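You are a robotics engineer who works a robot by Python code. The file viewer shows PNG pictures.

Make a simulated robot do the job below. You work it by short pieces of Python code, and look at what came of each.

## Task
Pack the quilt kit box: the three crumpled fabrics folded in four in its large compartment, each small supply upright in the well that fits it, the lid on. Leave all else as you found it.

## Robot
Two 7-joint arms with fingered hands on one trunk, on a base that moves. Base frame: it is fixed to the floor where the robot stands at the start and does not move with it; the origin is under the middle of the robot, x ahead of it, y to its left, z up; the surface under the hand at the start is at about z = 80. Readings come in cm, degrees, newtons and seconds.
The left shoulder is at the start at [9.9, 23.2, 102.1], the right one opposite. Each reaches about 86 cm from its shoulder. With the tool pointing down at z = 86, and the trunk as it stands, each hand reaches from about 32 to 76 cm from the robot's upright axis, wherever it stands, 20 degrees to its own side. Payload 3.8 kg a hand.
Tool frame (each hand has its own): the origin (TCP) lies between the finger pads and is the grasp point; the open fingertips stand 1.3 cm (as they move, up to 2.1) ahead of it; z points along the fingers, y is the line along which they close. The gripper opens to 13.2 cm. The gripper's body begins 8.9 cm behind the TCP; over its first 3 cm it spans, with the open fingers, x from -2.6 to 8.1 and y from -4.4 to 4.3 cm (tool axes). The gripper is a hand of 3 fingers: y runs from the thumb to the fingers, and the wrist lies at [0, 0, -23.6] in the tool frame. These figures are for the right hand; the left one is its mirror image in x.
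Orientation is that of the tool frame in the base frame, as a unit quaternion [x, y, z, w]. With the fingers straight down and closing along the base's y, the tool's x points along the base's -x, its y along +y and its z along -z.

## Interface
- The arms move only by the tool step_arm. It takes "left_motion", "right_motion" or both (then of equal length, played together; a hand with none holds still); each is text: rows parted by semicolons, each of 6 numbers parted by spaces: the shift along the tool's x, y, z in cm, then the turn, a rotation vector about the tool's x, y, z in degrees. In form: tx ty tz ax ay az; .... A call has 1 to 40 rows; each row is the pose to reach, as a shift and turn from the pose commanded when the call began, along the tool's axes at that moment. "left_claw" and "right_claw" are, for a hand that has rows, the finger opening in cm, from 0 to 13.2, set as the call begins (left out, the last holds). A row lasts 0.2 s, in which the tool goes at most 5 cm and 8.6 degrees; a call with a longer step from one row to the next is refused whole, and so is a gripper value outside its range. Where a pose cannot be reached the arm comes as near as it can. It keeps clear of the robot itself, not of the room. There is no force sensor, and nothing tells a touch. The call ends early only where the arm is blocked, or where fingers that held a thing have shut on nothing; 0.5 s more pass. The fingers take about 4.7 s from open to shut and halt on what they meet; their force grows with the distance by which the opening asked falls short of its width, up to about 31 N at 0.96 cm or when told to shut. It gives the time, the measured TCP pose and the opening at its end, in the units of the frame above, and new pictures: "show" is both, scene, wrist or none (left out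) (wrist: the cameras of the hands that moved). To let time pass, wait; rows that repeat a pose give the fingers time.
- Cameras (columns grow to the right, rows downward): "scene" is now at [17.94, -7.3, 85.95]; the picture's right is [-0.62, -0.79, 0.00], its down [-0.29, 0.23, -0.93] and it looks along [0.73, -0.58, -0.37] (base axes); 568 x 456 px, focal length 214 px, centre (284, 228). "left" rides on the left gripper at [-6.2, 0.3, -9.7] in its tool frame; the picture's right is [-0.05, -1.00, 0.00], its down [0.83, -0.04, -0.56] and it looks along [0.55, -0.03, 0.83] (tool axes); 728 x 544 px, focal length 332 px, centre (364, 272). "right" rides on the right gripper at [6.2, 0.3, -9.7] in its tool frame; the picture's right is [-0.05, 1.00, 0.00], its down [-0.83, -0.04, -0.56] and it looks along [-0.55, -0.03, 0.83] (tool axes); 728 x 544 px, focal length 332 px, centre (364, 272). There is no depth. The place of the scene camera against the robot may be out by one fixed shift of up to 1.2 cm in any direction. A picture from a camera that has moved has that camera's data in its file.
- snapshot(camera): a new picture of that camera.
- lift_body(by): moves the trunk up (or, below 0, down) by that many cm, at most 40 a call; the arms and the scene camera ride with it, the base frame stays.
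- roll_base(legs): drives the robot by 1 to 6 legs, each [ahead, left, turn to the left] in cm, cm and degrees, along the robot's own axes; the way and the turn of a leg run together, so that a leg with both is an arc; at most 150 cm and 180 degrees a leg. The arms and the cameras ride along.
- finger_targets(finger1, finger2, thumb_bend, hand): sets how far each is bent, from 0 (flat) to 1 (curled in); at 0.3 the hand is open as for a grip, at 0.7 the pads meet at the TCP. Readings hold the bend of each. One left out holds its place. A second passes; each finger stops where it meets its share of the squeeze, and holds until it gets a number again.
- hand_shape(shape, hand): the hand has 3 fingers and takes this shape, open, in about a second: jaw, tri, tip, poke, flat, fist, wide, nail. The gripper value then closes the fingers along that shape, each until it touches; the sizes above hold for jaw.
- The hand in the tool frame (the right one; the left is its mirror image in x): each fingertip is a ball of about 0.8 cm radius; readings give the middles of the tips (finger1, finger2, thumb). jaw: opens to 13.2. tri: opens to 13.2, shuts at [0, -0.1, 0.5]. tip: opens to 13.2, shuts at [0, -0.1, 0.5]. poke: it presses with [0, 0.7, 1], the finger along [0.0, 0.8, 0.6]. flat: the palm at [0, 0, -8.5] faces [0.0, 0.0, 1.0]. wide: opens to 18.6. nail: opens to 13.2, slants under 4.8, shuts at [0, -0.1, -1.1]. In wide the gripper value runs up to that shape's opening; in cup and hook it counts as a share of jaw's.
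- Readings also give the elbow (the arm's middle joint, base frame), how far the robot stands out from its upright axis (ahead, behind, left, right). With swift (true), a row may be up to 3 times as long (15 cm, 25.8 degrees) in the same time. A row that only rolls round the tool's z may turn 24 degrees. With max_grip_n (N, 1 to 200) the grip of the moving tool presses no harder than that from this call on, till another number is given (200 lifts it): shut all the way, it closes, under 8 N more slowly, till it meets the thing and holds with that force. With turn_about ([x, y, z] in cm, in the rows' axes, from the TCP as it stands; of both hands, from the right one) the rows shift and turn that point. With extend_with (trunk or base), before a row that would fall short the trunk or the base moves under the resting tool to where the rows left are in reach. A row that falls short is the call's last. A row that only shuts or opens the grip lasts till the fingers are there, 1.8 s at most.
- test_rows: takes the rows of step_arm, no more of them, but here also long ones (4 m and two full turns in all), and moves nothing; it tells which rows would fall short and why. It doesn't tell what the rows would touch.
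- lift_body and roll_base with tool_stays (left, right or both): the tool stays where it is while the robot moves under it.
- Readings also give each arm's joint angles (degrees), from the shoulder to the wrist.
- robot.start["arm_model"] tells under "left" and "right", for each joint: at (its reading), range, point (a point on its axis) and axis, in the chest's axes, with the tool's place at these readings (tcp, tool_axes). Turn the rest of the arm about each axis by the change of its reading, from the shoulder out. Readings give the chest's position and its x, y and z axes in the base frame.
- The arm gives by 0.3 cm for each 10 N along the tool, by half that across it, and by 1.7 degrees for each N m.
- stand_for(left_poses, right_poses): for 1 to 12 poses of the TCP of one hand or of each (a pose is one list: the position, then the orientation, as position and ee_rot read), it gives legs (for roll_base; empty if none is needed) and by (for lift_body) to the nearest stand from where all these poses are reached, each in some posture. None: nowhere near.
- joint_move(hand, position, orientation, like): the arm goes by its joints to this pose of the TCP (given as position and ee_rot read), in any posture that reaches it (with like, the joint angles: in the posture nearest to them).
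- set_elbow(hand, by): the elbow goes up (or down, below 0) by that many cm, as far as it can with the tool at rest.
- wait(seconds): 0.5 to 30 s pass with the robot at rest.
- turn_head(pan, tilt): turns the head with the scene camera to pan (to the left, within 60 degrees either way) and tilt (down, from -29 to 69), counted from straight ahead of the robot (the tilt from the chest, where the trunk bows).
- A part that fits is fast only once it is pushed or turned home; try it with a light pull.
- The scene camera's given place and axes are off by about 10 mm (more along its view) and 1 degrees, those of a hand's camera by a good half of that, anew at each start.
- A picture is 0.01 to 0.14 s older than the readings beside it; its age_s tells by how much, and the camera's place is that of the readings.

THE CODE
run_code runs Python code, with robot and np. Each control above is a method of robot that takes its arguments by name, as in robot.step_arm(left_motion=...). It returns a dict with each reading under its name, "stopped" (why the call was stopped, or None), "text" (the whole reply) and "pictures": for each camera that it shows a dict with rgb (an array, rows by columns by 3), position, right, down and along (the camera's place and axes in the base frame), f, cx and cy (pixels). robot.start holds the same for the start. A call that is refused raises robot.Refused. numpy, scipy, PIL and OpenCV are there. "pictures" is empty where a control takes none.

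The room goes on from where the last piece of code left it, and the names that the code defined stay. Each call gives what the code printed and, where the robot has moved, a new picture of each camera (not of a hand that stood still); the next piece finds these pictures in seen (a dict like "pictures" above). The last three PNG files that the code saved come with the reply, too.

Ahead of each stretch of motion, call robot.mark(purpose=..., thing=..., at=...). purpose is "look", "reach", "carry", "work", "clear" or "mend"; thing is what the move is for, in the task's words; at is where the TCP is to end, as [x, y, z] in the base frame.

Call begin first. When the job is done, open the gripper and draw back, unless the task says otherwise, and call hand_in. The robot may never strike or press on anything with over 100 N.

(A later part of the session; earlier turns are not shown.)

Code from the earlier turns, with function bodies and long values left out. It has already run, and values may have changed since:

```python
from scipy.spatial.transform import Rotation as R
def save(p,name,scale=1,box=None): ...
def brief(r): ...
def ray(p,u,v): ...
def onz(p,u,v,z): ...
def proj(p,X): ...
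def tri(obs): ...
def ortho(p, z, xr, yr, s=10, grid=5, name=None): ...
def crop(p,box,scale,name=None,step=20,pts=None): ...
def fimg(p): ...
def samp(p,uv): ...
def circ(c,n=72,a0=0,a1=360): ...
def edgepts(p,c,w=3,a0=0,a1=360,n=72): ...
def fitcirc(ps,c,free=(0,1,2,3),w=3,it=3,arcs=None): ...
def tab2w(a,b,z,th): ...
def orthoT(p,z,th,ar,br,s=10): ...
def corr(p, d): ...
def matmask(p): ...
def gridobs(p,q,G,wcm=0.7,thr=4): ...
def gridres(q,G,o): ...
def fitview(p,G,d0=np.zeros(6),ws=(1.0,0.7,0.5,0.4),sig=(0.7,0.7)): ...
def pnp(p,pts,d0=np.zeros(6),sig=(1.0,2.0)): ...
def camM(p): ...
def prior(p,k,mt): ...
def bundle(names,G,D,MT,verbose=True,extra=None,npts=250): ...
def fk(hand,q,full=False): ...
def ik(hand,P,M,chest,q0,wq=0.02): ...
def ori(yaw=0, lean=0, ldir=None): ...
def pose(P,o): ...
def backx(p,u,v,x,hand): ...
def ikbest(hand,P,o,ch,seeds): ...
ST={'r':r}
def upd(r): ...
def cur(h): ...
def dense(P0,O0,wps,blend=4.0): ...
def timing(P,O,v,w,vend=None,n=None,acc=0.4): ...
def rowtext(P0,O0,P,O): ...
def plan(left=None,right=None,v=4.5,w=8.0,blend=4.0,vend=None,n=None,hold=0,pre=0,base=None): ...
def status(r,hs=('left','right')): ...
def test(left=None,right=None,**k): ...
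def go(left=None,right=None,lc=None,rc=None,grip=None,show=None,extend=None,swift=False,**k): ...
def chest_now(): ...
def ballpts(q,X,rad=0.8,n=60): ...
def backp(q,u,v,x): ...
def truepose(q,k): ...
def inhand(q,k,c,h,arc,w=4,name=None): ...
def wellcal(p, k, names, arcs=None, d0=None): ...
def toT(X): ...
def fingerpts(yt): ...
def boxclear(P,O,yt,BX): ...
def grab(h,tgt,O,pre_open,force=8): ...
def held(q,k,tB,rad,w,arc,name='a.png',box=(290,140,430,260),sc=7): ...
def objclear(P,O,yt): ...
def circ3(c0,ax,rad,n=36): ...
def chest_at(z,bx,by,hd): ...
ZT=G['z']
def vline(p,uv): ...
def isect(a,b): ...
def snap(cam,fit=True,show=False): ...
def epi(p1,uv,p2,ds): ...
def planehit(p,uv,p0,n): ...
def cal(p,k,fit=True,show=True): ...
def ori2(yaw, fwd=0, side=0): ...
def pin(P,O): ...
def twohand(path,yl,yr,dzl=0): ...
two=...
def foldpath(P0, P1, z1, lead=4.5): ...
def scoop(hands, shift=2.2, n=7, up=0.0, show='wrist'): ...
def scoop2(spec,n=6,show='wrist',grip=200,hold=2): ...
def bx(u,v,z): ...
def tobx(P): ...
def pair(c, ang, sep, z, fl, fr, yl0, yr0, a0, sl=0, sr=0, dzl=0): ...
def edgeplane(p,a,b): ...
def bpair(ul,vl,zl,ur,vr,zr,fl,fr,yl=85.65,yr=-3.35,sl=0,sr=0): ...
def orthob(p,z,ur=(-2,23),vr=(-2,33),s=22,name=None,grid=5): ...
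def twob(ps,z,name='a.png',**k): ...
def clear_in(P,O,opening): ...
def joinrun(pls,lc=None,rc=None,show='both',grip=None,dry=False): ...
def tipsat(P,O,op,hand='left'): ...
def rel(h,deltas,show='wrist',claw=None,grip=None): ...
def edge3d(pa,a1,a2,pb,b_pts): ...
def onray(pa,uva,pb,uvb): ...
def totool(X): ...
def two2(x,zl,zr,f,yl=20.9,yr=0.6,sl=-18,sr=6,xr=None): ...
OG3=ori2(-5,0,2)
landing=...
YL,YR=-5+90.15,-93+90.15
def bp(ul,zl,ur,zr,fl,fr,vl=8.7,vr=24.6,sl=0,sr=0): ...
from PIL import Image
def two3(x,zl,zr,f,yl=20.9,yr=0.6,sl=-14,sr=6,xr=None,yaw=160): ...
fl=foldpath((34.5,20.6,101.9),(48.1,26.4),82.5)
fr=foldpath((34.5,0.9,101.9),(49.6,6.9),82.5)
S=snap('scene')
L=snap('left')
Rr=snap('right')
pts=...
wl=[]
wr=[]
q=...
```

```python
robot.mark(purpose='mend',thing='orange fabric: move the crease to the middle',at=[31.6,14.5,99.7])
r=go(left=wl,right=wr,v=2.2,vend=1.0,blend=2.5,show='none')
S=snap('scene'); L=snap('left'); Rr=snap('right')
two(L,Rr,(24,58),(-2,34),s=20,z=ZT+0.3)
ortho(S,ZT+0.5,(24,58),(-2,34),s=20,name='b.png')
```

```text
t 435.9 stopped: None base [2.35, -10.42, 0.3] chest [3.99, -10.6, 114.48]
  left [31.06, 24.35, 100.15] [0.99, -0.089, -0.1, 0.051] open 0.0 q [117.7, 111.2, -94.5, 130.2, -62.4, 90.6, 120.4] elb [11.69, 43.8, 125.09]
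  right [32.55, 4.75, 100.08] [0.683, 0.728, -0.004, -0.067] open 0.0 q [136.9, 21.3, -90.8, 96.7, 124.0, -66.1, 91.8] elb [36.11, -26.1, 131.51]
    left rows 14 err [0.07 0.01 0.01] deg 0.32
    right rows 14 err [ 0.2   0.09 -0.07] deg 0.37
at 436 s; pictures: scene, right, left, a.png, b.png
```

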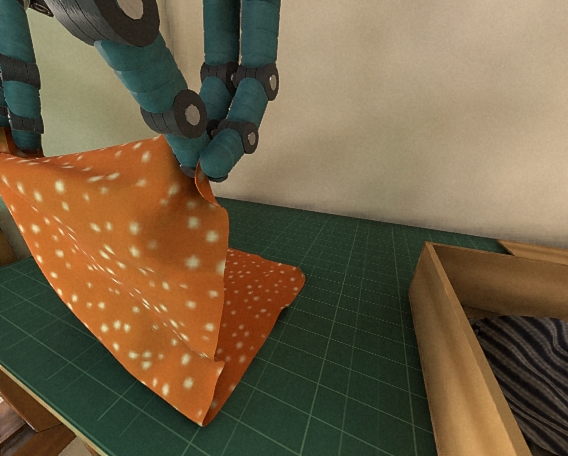

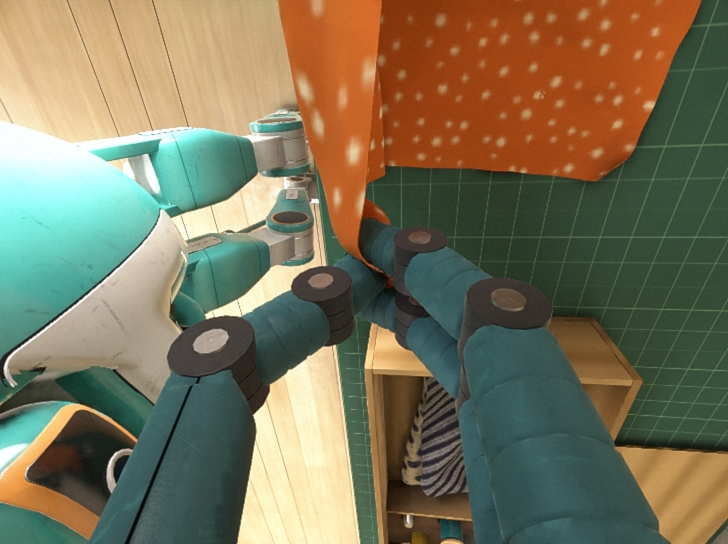

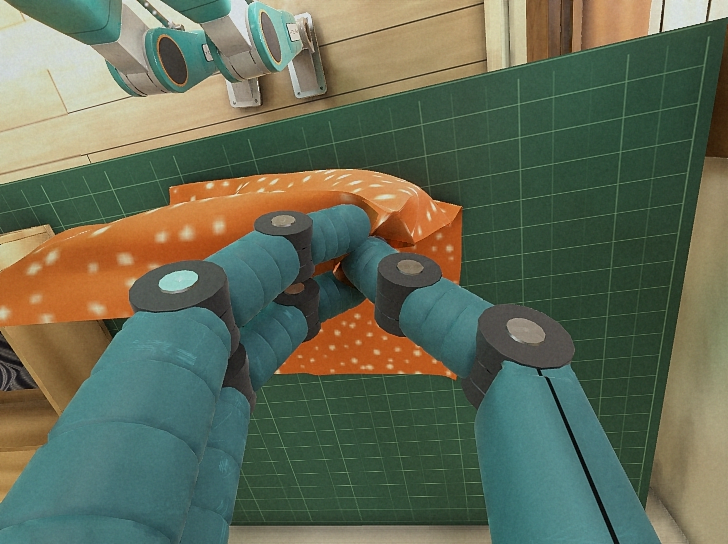

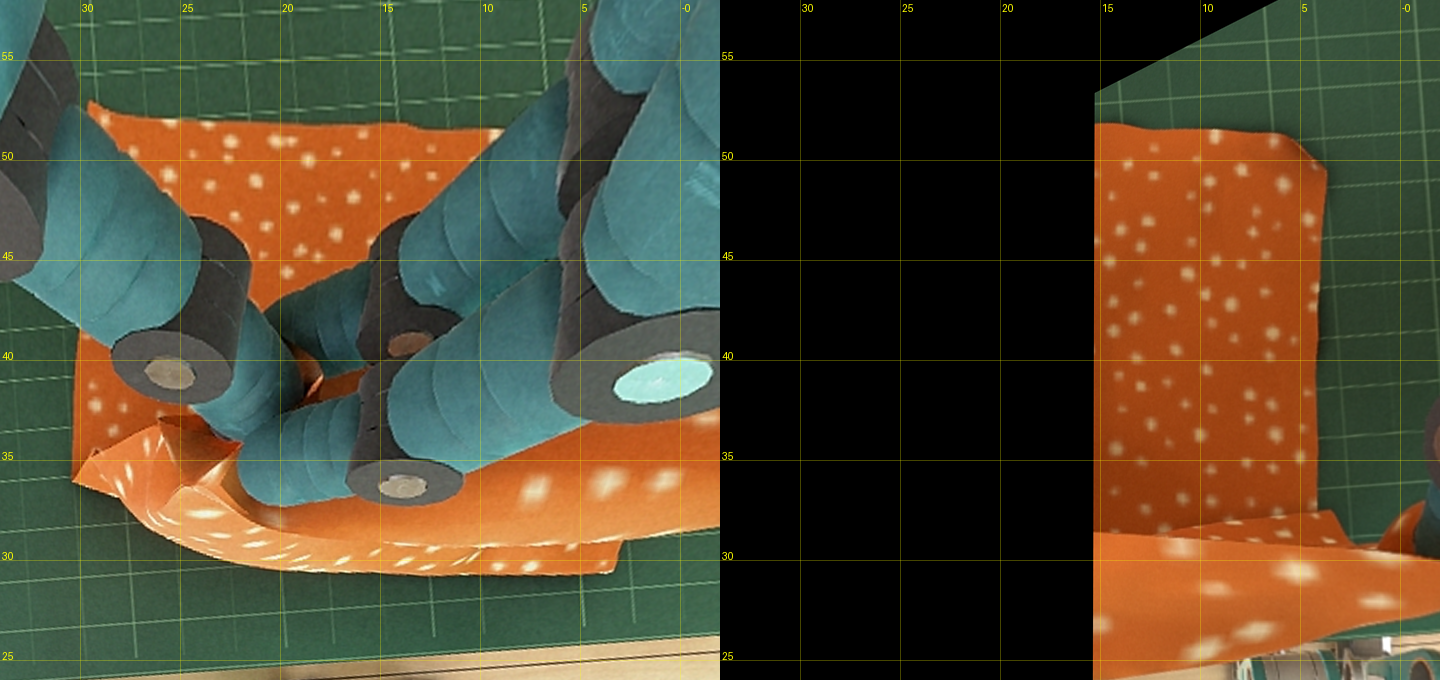

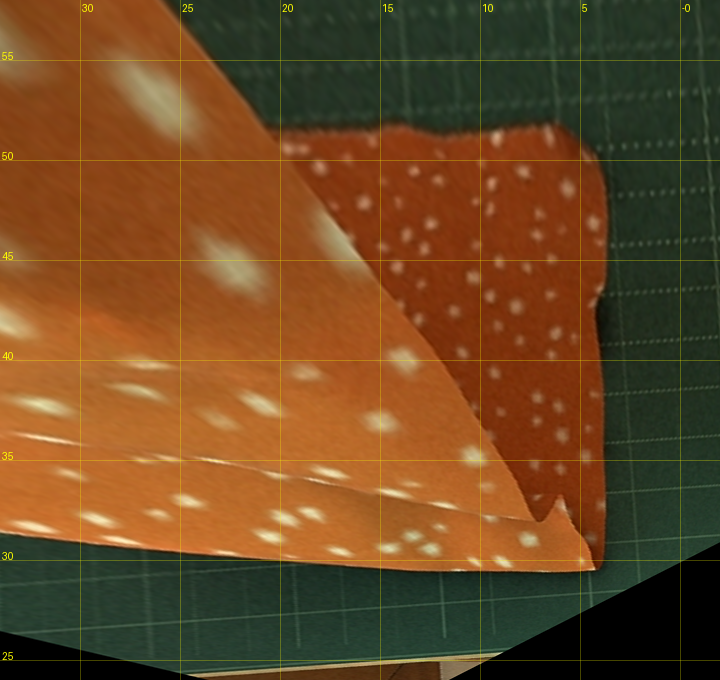

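```python
A=(28.9,26.0,97.7); B=(32.4,6.8,99.0)
fl=[np.array(A)]+foldpath(A,(48.5,26.5),82.5); fr=[np.array(B)]+foldpath(B,(48.5,6.9),82.5)
wl=[];wr=[]
for i,(a_,b_) in enumerate(zip(fl,fr)):
    a=ori2(170,[-17,-17,-18,-19,-20,-20][i],[-2,-3,-5,-6,-8,-8][i]); b=ori2(-88,[-7,-8,-10,-12,-13,-14][i],4)
    wl.append((pin(a_,a),a)); wr.append((pin(b_,b),b)); print(a_.round(1),b_.round(1),np.linalg.norm(a_-b_).round(1))
q=np.array(ST['r']['left_joint angles'])
for P_,O_ in wl[:2]:
    q,e,p_=ik('left',P_,O_.as_matrix(),chest_now(),q); print(q.round(0),round(e,2),'elb',p_[3].round(1))
p1=plan(left=wl[:1],right=wr[:1],v=1.3)
p2=plan(left=wl[1:],right=wr[1:],v=1.8,vend=0.8,base={'left':wl[0],'right':wr[0]})
joinrun([p1,p2],dry=True)
```

```text
[28.9 26.  97.7] [32.4  6.8 99. ] 19.6
[33.6 26.1 96.6] [36.3  6.8 97.8] 19.5
[38.9 26.3 92.8] [40.6  6.9 93.7] 19.5
[43.8 26.4 88.4] [44.6  6.9 88.9] 19.5
[47.2 26.5 84.6] [47.5  6.9 84.8] 19.6
[48.5 26.5 82.5] [48.5  6.9 82.5] 19.6
[115. 111. -97. 131. -65.  92. 120.] 0.0 elb [ 11.7  43.8 124.9]
[113. 104. -98. 121. -65.  90. 117.] 0.0 elb [ 15.8  43.1 125. ]
21 every row is in reach
left fingertips at the last pose, as now bent (base frame): [[47.1, 26.5, 82.9], [49.4, 26.1, 82.1], [48.4, 26.9, 82.6]]
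right fingertips at the last pose, as now bent (base frame): [[48.4, 8.1, 82.4], [48.4, 5.6, 82.5], [48.3, 6.8, 82.7]]
at 437 s; pictures: scene
```

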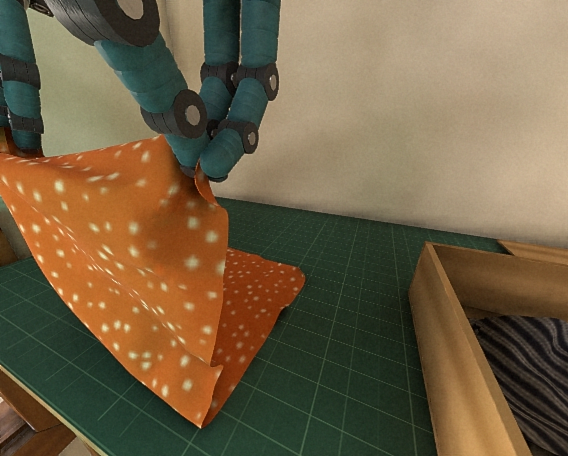

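```python
robot.mark(purpose='work',thing='orange fabric: first fold',at=[48.5,16.7,82.5])
r=joinrun([p1,p2],show='none')
S=snap('scene'); L=snap('left'); Rr=snap('right')
two(L,Rr,(26,60),(-2,34),s=20,z=ZT+0.4)
ortho(S,ZT+0.8,(26,58),(-2,34),s=24,name='b.png')
```

```text
t 441.5 stopped: None base [2.34, -10.43, 0.3] chest [3.95, -10.62, 114.59]
  left [48.57, 26.65, 82.89] [0.979, -0.082, -0.167, 0.083] open 0.0 q [97.9, 72.3, -104.6, 77.0, -58.9, 78.1, 95.4] elb [30.69, 36.2, 118.4]
  right [48.4, 6.84, 82.95] [0.688, 0.714, -0.061, -0.112] open 0.0 q [110.2, -3.0, -96.7, 34.0, 121.7, -79.2, 52.5] elb [36.41, -17.7, 112.89]
    left rows 21 err [-0.08  0.09 -0.03]
    right rows 21 err [-0.21 -0.03  0.01]
at 442 s; pictures: scene, right, left, a.png, b.png
```

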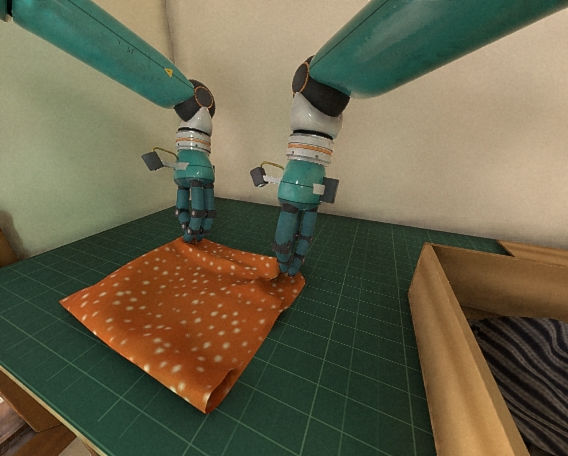

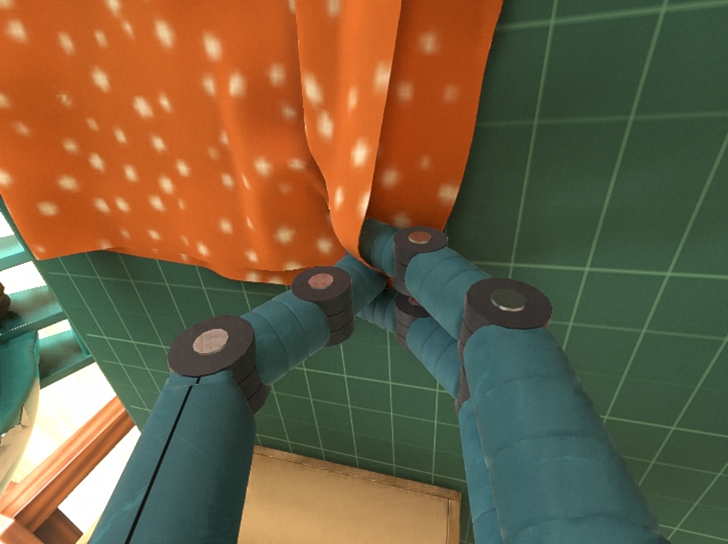

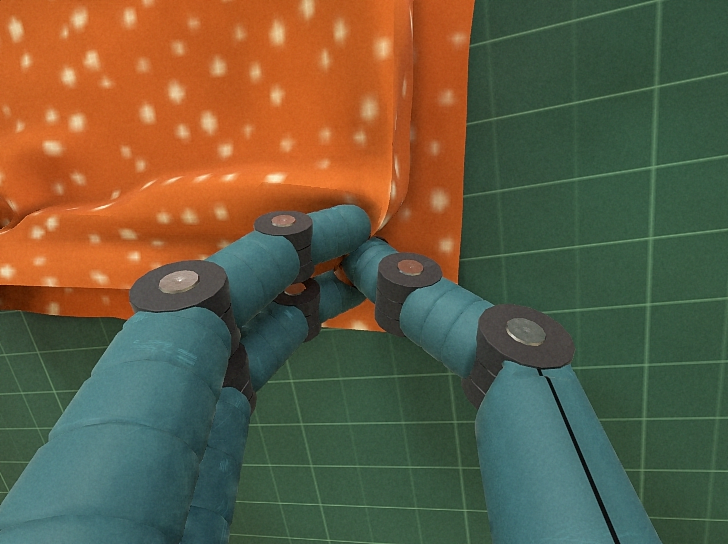

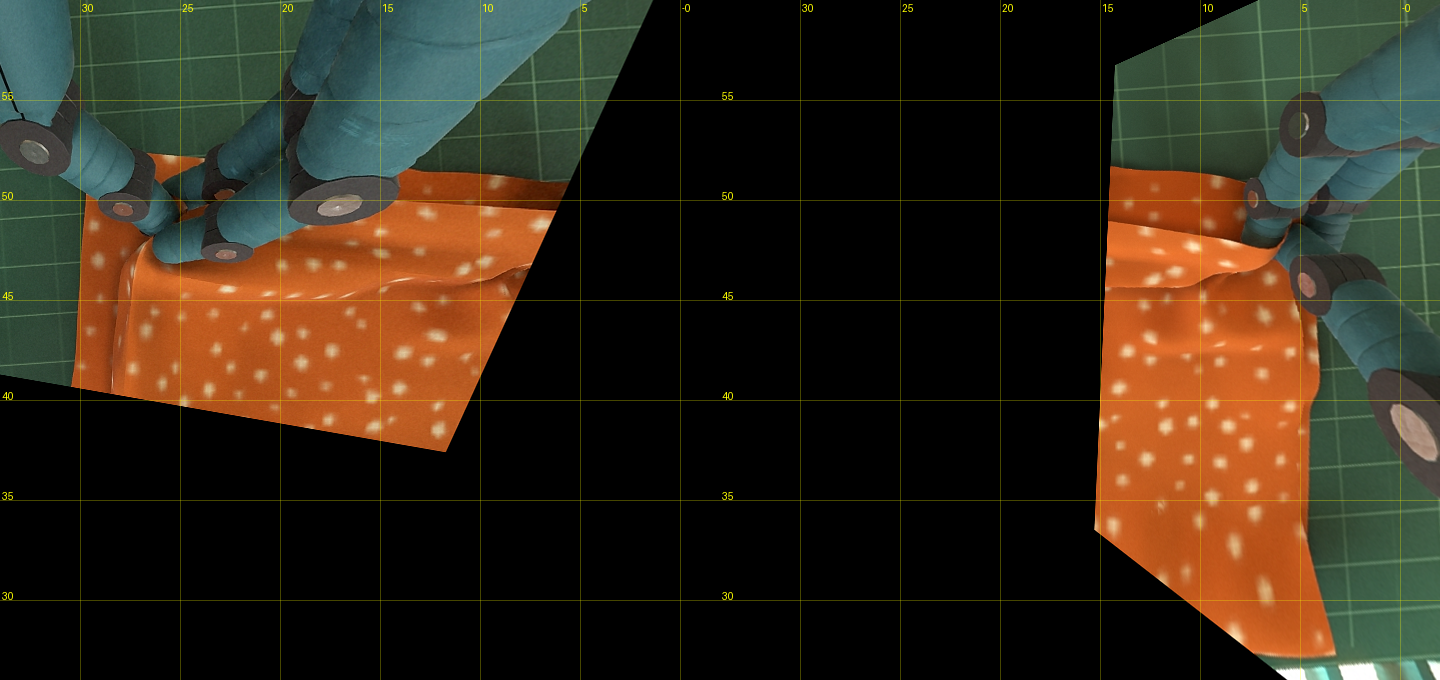

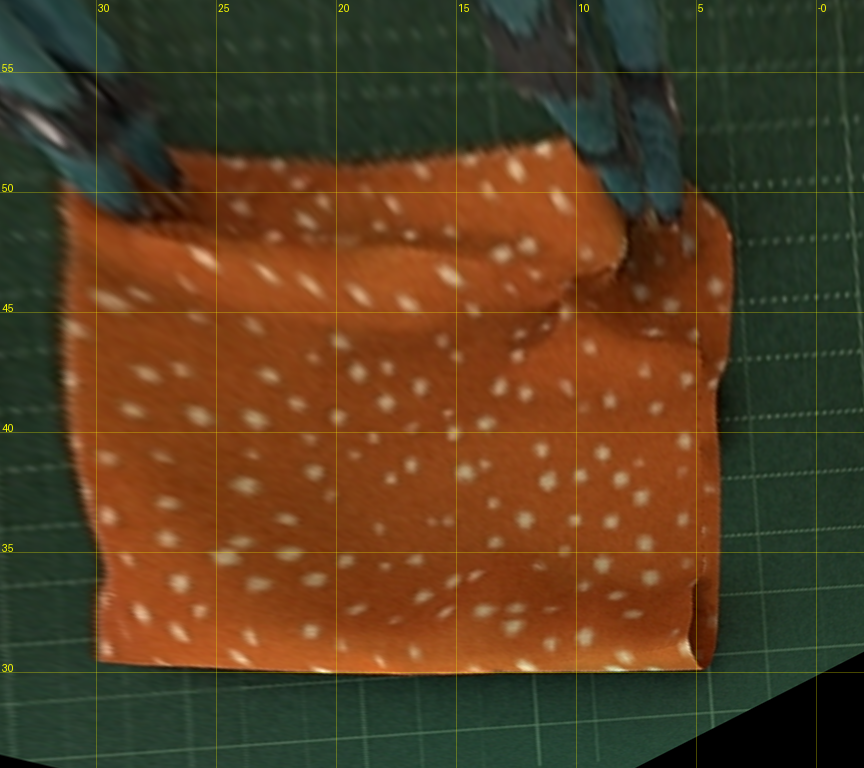

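```python
PL,OL=cur('left'); PR,OR=cur('right')
wl=[(PL+[0.6,0.3,0.1],ori2(170,-18,-8)),(PL+[1.6,0.7,0.6],ori2(170,-14,-6)),(PL+[2.0,0.7,3.5],ori2(168,-10,-4)),(PL+[1.5,-0.5,10],ori2(150,-4,-2))]
wr=[(PR+[1.5,0.2,0.0],ori2(-88,-11,4)),(PR+[3.3,0.3,0.1],ori2(-88,-6,4)),(PR+[3.8,0.3,3.0],ori2(-88,-3,4)),(PR+[1.5,0,10],ori2(-89,0,3))]
p1=plan(left=wl[:2],right=wr[:2],v=0.6,pre=2)
p2=plan(left=wl[2:],right=wr[2:],v=2.2,base={'left':wl[1],'right':wr[1]})
joinrun([p1,p2],dry=True)
robot.mark(purpose='clear',thing='orange fabric',at=[50,16.5,93])
r=joinrun([p1,p2],lc=3.0,rc=2.8,show='none')
S=snap('scene'); L=snap('left'); Rr=snap('right')
two(L,Rr,(26,60),(-2,34),s=20,z=ZT+0.4)
ortho(S,ZT+0.6,(26,58),(-2,34),s=24,name='b.png')
```

```text
17 every row is in reach
left fingertips at the last pose, as now bent (base frame): [[48.7, 26.4, 92.5], [50.8, 25.3, 92.3], [50.1, 26.4, 92.6]]
right fingertips at the last pose, as now bent (base frame): [[50.0, 8.0, 92.4], [50.0, 5.6, 92.5], [49.9, 6.8, 92.7]]
t 446.2 stopped: None base [2.35, -10.42, 0.3] chest [3.96, -10.61, 114.58]
  left [50.0, 26.26, 92.82] [0.964, -0.261, -0.031, 0.026] open 3.12 q [110.6, 84.9, -101.7, 96.7, -71.0, 76.1, 89.0] elb [25.5, 39.1, 124.2]
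  right [49.94, 6.78, 92.9] [0.7, 0.714, 0.018, -0.018] open 2.81 q [125.0, 8.0, -98.3, 57.3, 118.4, -72.6, 68.4] elb [37.5, -20.9, 122.69]
    left rows 17 err [-0.07  0.11 -0.07]
    right rows 17 err [ 0.04 -0.06 -0.05]
at 446 s; pictures: scene, right, left, a.png, b.png
```

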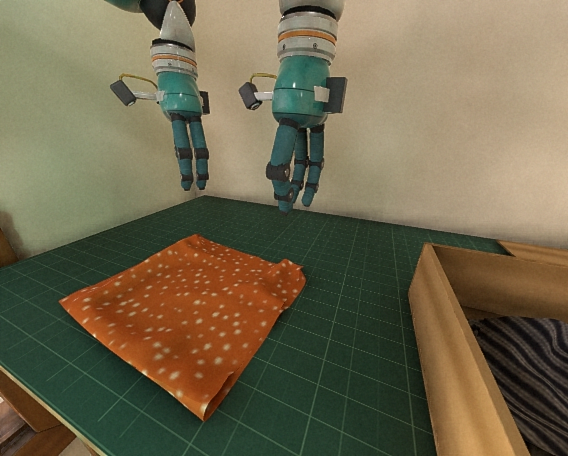

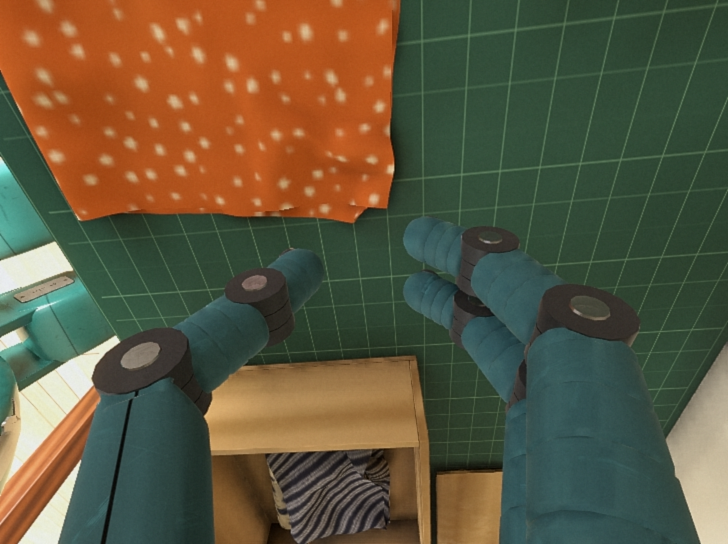

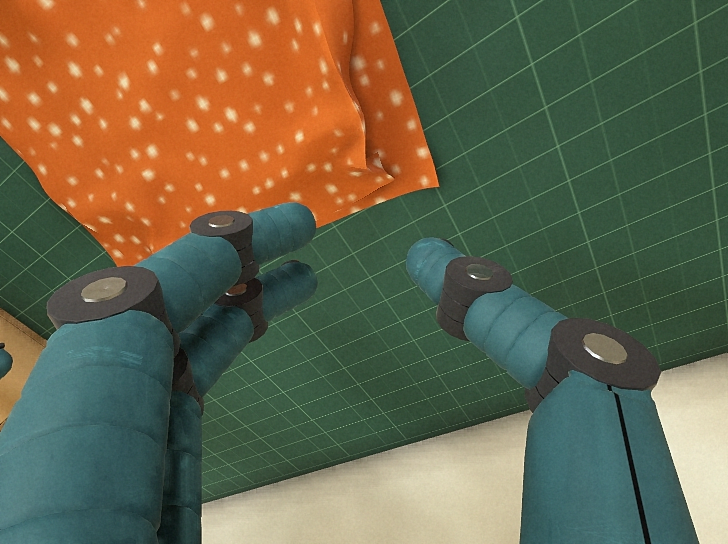

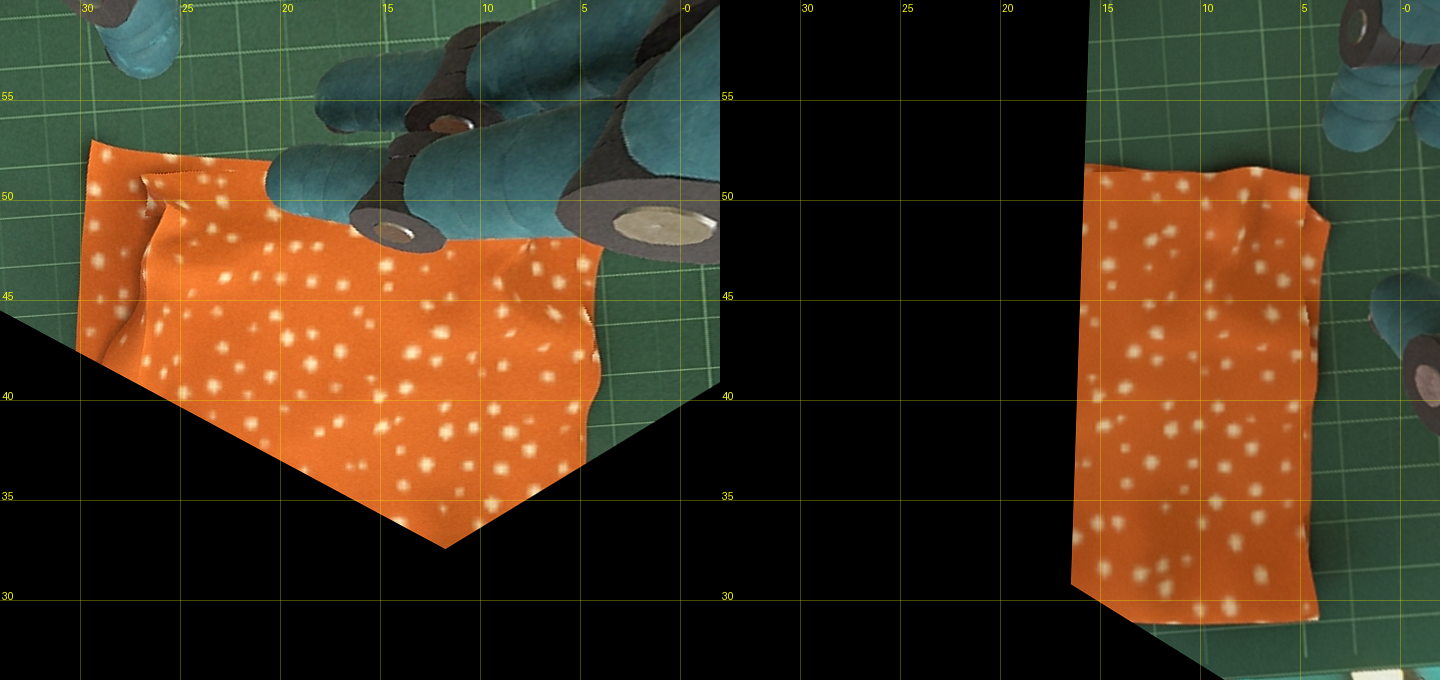

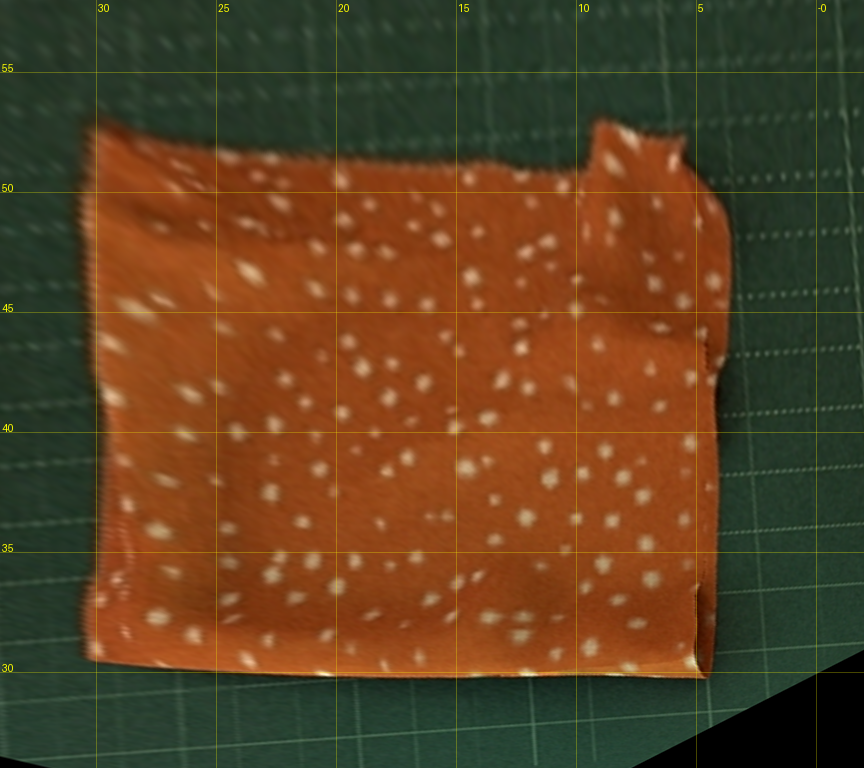

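```python
a=ortho(Rr,ZT+0.3,(42,54),(0,12),s=55,grid=1); b=ortho(Rr,ZT+0.5,(26,38),(0,12),s=55,grid=1)
im=Image.new('RGB',(a.width+b.width,a.height)); im.paste(a,(0,0)); im.paste(b,(a.width,0)); im.save('a.png')
crop(S,(255,245,320,320),12,'b.png',step=10); crop(S,(170,350,260,430),10,'c.png',step=10)
```

```text
at 446 s; pictures: a.png, b.png, c.png
```

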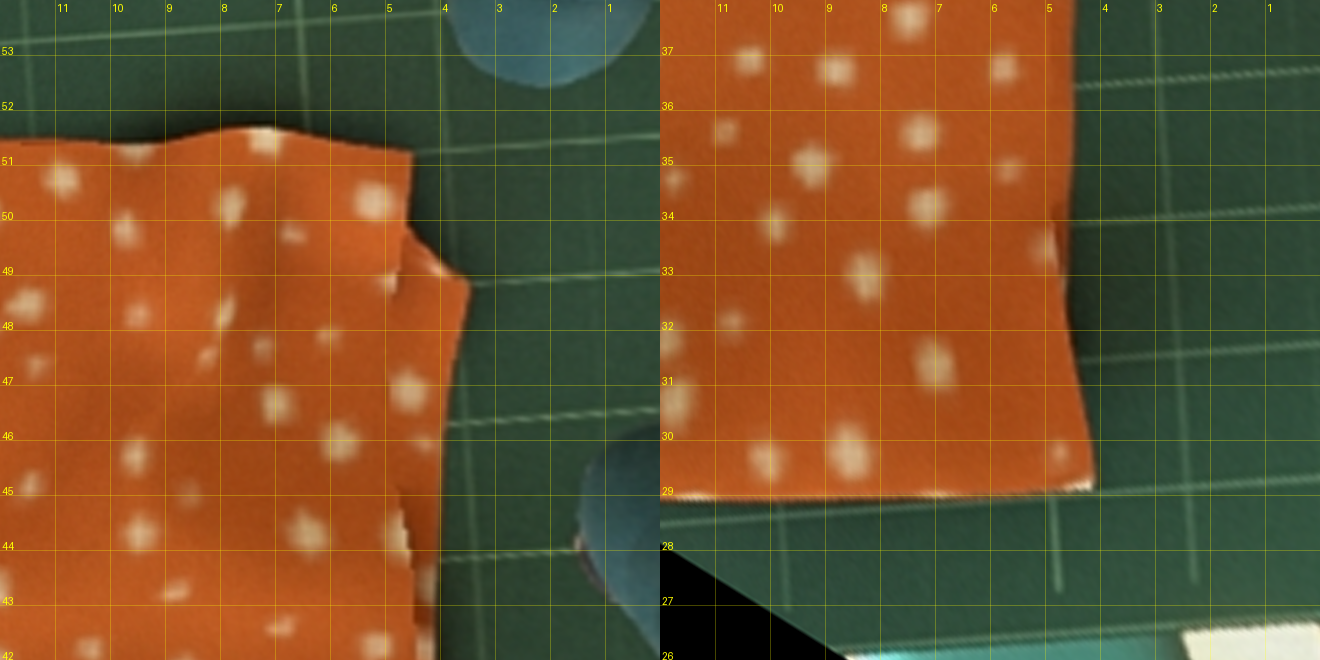

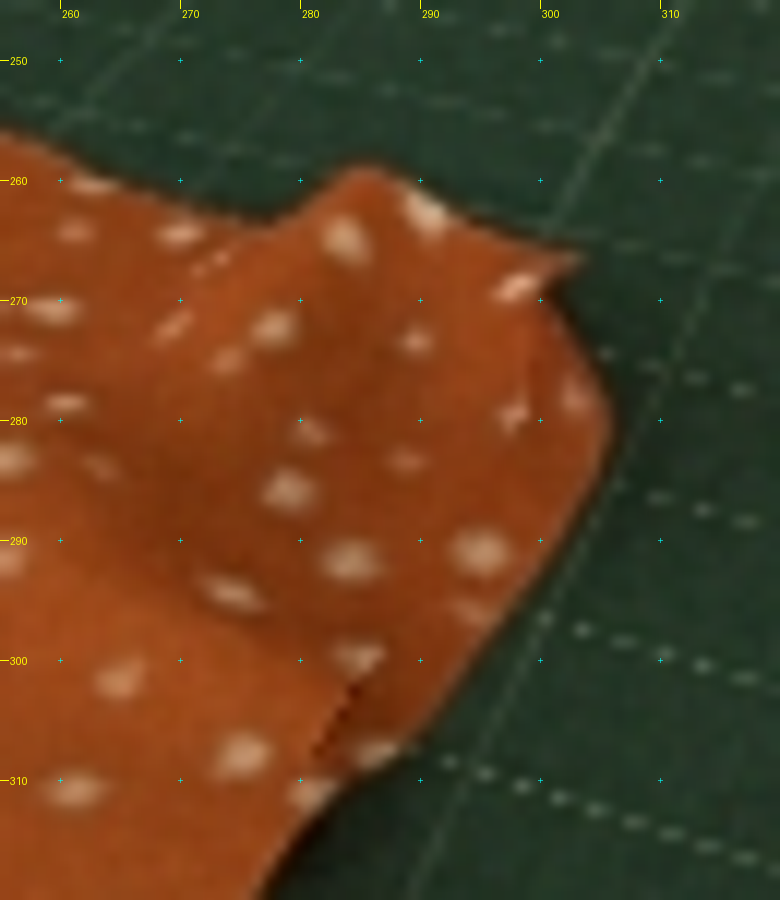

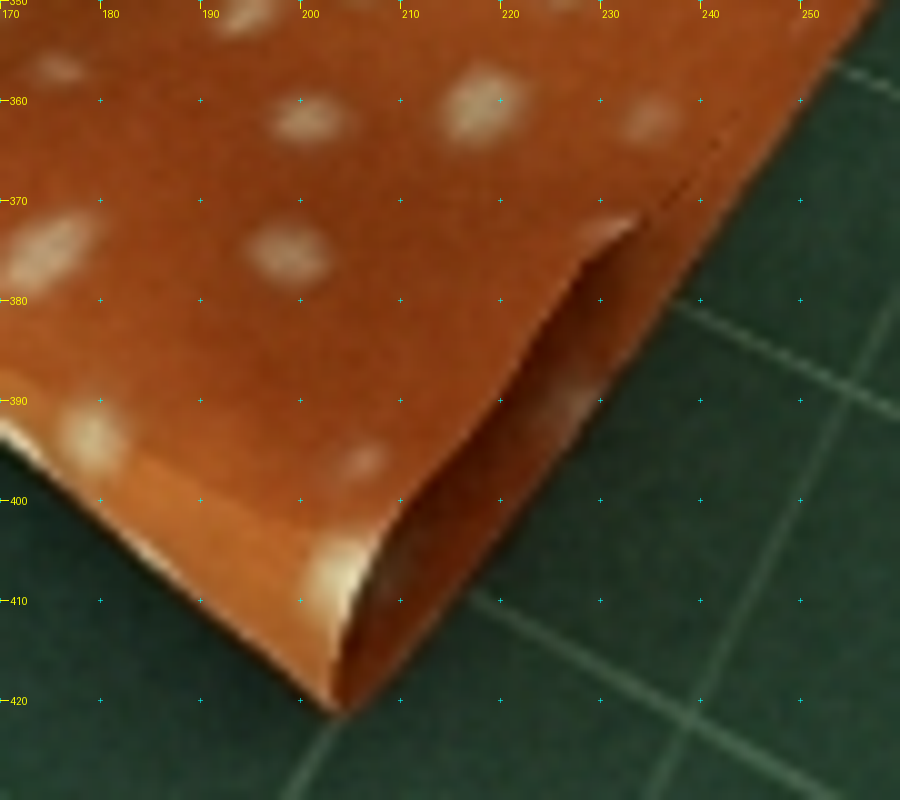

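```python
def ss(t): t=np.clip(t,0,1); return t*t*(3-2*t)
def lin_ease(t,e=0.2):
    t=np.clip(t,0,1); vm=1/(1-e)
    return np.where(t<e,vm*t*t/(2*e),np.where(t>1-e,1-vm*(1-t)**2/(2*e),vm*(t-e/2)))
PL,OL=cur('left'); PR,OR=cur('right'); N=18
TL=np.array([47.85,6.5,84.0]); TR=np.array([30.6,7.0,84.2])
PLs=[];OLs=[];PRs=[];ORs=[]
for i in range(1,N+1):
    t=i/N; s1=float(lin_ease(t/0.92)); s2=float(ss((t-0.2)/0.7)); s3=float(ss((t-0.5)/0.5))
    p_=PL+(TL-PL)*s2; p_[2]=PL[2]+(TL[2]-PL[2])*s3; PLs.append(p_); OLs.append(ori2(150-155*s1,-4+4*s1,-2+4*s1))
    s4=float(ss(t/0.6)); s5=float(ss((t-0.25)/0.6)); p_=PR+(TR-PR)*s4; p_[2]=PR[2]+(TR[2]-PR[2])*s5; PRs.append(p_); ORs.append(ori2(-89-1*s4,0,3-3*s4))
pl={'left':(np.array(PLs),R.concatenate(OLs)),'right':(np.array(PRs),R.concatenate(ORs))}
print(max(np.degrees((OLs[i+1]*OLs[i].inv()).magnitude()) for i in range(N-1)))
for i in range(N):
    cam=PRs[i]+ORs[i].apply([9,0,-12]); print(i,PLs[i].round(1),PRs[i].round(1),np.linalg.norm((cam-PLs[i])[:2]).round(1))
try: joinrun([pl],dry=True)
except Exception as e: print(e)
```

```text
11.702375053721223
0 [50.  26.3 92.8] [49.5  6.8 92.9] 11.1
1 [50.  26.3 92.8] [48.2  6.8 92.9] 11.2
2 [50.  26.3 92.8] [46.3  6.8 92.9] 11.6
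3 [50.  26.2 92.8] [43.9  6.8 92.9] 12.4
4 [49.9 25.6 92.8] [41.3  6.9 92.8] 13.3
5 [49.8 24.4 92.8] [38.7  6.9 92.4] 14.2
6 [49.6 22.7 92.8] [36.1  6.9 91.7] 15.2
7 [49.4 20.7 92.8] [33.8  7.  90.8] 16.3
8 [49.2 18.5 92.8] [32.   7.  89.6] 17.3
9 [48.9 16.1 92.5] [30.9  7.  88.4] 18.0
10 [48.6 13.8 91.7] [30.6  7.  87.2] 18.2
11 [48.4 11.6 90.5] [30.6  7.  86.1] 18.3
12 [48.2  9.7 89.1] [30.6  7.  85.2] 18.7
13 [48.   8.1 87.7] [30.6  7.  84.5] 19.1
14 [47.9  7.  86.3] [30.6  7.  84.2] 19.5
15 [47.9  6.5 85.1] [30.6  7.  84.2] 19.7
16 [47.8  6.5 84.3] [30.6  7.  84.2] 19.7
17 [47.8  6.5 84. ] [30.6  7.  84.2] 19.7
18 every row is in reach
left fingertips at the last pose, as now bent (base frame): [[49.3, 8.7, 83.6], [46.9, 8.9, 83.5], [47.6, 4.0, 83.5]]
right fingertips at the last pose, as now bent (base frame): [[32.7, 8.2, 83.7], [32.8, 5.8, 83.6], [28.2, 7.0, 83.8]]
at 446 s; pictures: scene
```

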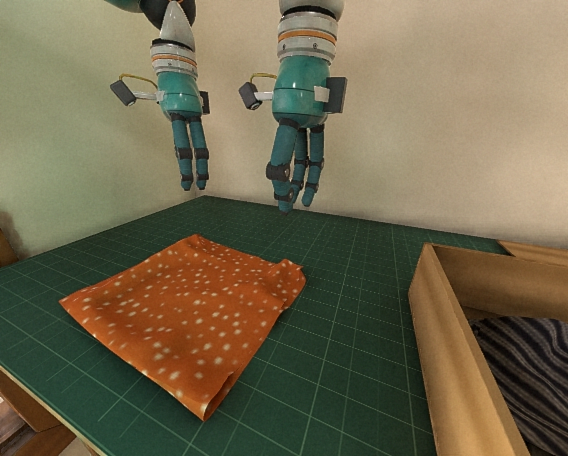

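```python
N=25;PLs=[];OLs=[];PRs=[];ORs=[]
for i in range(1,N+1):
    t=i/N; s1=float(lin_ease(t/0.94,0.15)); s2=float(ss((t-0.2)/0.7)); s3=float(ss((t-0.5)/0.5))
    p_=PL+(TL-PL)*s2; p_[2]=PL[2]+(TL[2]-PL[2])*s3; PLs.append(p_); OLs.append(ori2(150-155*s1,-4+4*s1,-2+4*s1))
    s4=float(ss(t/0.6)); s5=float(ss((t-0.25)/0.7)); p_=PR+(TR-PR)*s4; p_[2]=PR[2]+(TR[2]-PR[2])*s5; PRs.append(p_); ORs.append(ori2(-89-2*s4,0,3-3*s4))
pl={'left':(np.array(PLs),R.concatenate(OLs)),'right':(np.array(PRs),R.concatenate(ORs))}
print(max(np.degrees((OLs[i+1]*OLs[i].inv()).magnitude()) for i in range(N-1)),YL,YR)
robot.mark(purpose='reach',thing='right edge of the half-folded orange fabric',at=[39,6.7,84])
r=joinrun([pl],lc=2.7,show='none')
S=snap('scene'); L=snap('left'); Rr=snap('right')
landing(L,'L','left',(42,55),(0,13),'a.png'); landing(Rr,'R','right',(25,38),(0,13),'b.png',z=ZT+0.6)
```

```text
7.761365248638254 85.15 -2.8499999999999943
t 451.5 stopped: None base [2.35, -10.42, 0.3] chest [3.94, -10.61, 114.61]
  left [47.89, 6.59, 83.98] [0.042, 0.999, 0.018, -0.002] open 2.73 q [103.6, 59.9, -96.9, 108.5, -89.5, 68.9, -25.2] elb [35.5, 30.29, 119.2]
  right [30.55, 7.01, 84.14] [0.713, 0.701, 0.002, -0.003] open 2.81 q [132.5, 2.2, -105.6, 92.4, 111.4, -52.0, 107.4] elb [34.8, -17.19, 125.1]
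    left rows 25 err [ 0.04  0.09 -0.02]
    right rows 25 err [-0.05  0.01 -0.06]
left off [ 0.13 -0.1   0.26] [[49.47, 8.53, 83.76], [47.02, 8.68, 83.8], [47.8, 4.21, 83.71]]
right off [ 0.22 -0.24  0.48] [[32.96, 7.94, 84.2], [33.04, 5.54, 83.97], [28.44, 6.78, 84.24]]
at 452 s; pictures: scene, right, left, a.png, b.png
```

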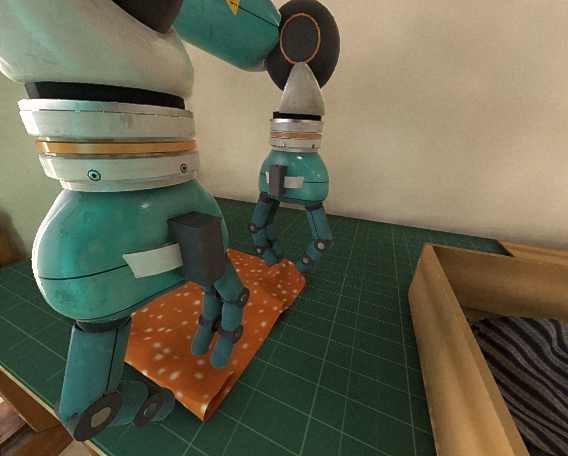

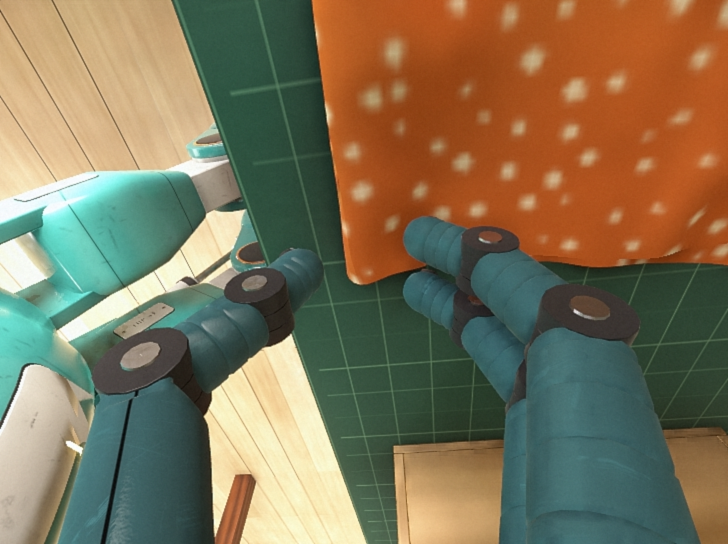

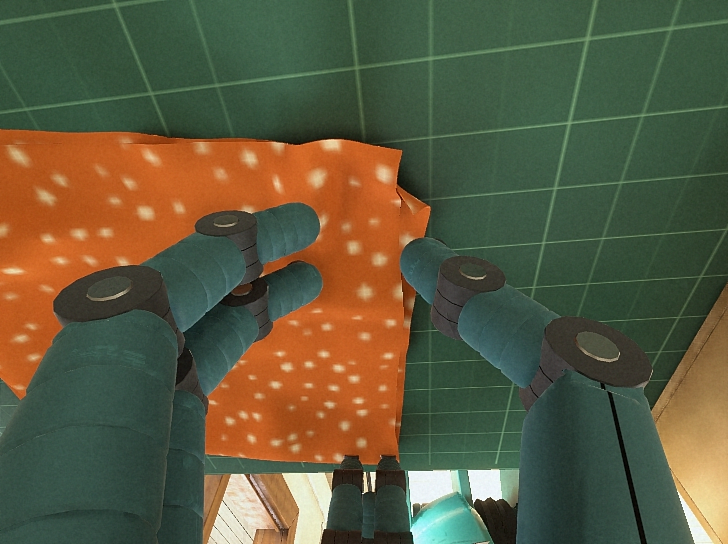

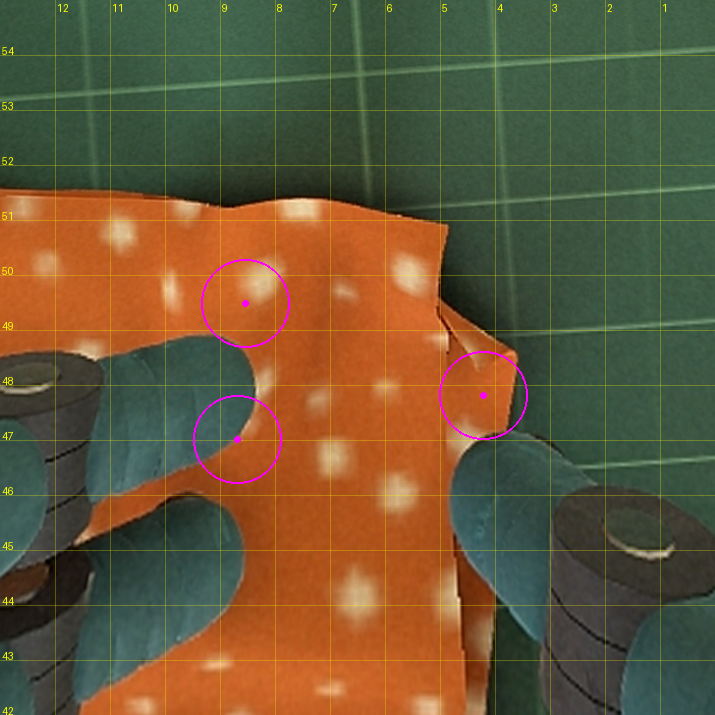

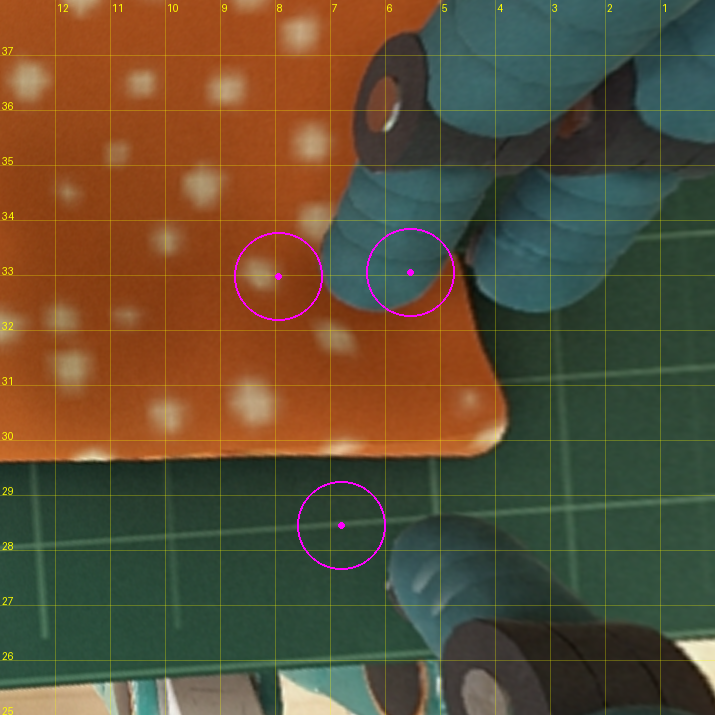

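```python
PL,OL=cur('left'); PR,OR=cur('right')
tl=np.array([PL[0]+0.05,PL[1]+0.1,81.08]); tr=np.array([PR[0]+0.3,PR[1]+0.2,81.22])
robot.mark(purpose='reach',thing='right edge of the half-folded orange fabric',at=[39.4,7,81.1])
r=go(left=[(tl,OG3)],right=[(tr,ori2(-91,0,0))],v=1.0,show='none')
L=snap('left'); Rr=snap('right'); print(r['left_fingertips'],r['right_fingertips'])
```

```text
t 453.1 stopped: None base [2.35, -10.43, 0.3] chest [3.9, -10.66, 114.59]
  left [47.92, 6.51, 81.27] [0.046, 0.999, 0.017, -0.001] open 2.73 q [102.0, 58.1, -99.2, 106.9, -91.7, 65.7, -25.3] elb [35.91, 29.7, 117.99]
  right [30.94, 7.24, 81.62] [0.714, 0.7, 0.001, 0.005] open 2.85 q [130.8, -0.9, -108.2, 89.3, 110.6, -50.8, 107.3] elb [34.6, -16.0, 123.4]
    left rows 5 err [-0.02 -0.18  0.19] deg 0.28
    right rows 5 err [0.09 0.03 0.4 ] deg 0.6
[[-1.28, 2.14, 0.54], [1.18, 2.09, 0.52], [0.06, -2.15, 0.35]] [[1.16, 2.13, 0.51], [-1.22, 2.2, 0.42], [-0.04, -2.33, 0.4]]
at 453 s; pictures: scene, right, left
```

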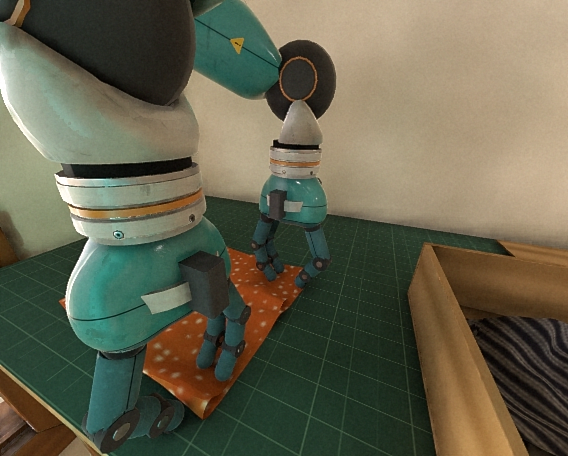

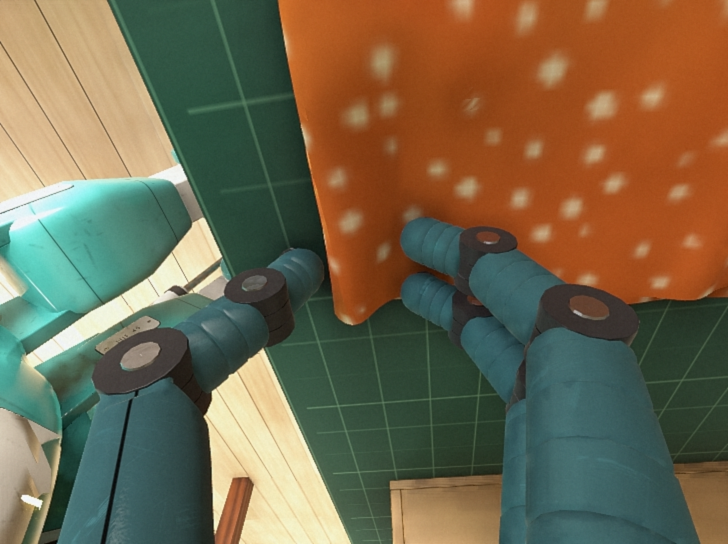

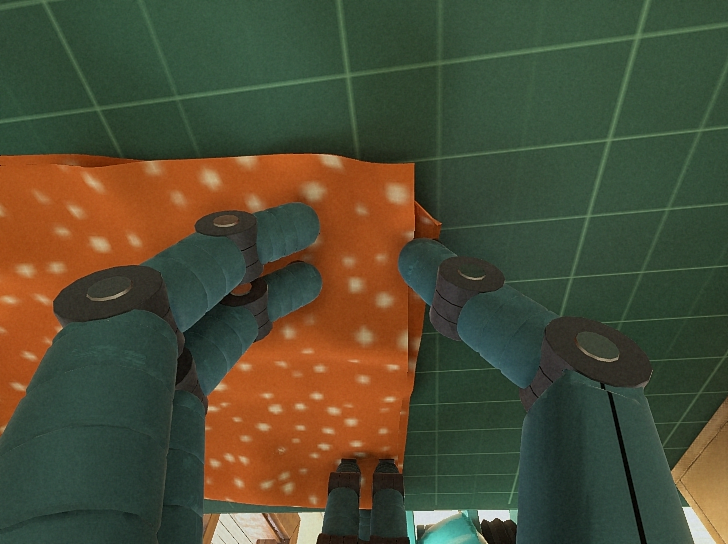

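```python
robot.mark(purpose='work',thing='orange fabric: pinch both layers',at=[39.5,7.5,81.2])
r=scoop2({'left':(1.25,0),'right':(0.5,0.15)},n=5,show='none')
L=snap('left'); Rr=snap('right')
```

```text
t 455.0 stopped: None base [2.35, -10.43, 0.3] chest [3.9, -10.64, 114.57]
  left [47.97, 7.77, 81.35] [0.046, 0.999, 0.018, 0.003] open 0.0 q [101.8, 60.1, -99.4, 107.8, -92.3, 65.4, -26.3] elb [35.4, 30.7, 118.2]
  right [31.47, 7.28, 81.75] [0.714, 0.7, 0.001, 0.002] open 0.0 q [130.3, -0.3, -108.0, 88.7, 110.9, -51.2, 106.0] elb [34.89, -16.4, 123.21]
[[-1.18, 0.53, 0.53], [1.17, 0.43, 0.6], [0.03, -0.95, 0.47]]
[[1.19, 0.8, 0.6], [-1.24, 0.88, 0.59], [-0.02, -0.64, 0.51]]
at 455 s; pictures: scene, right, left
```

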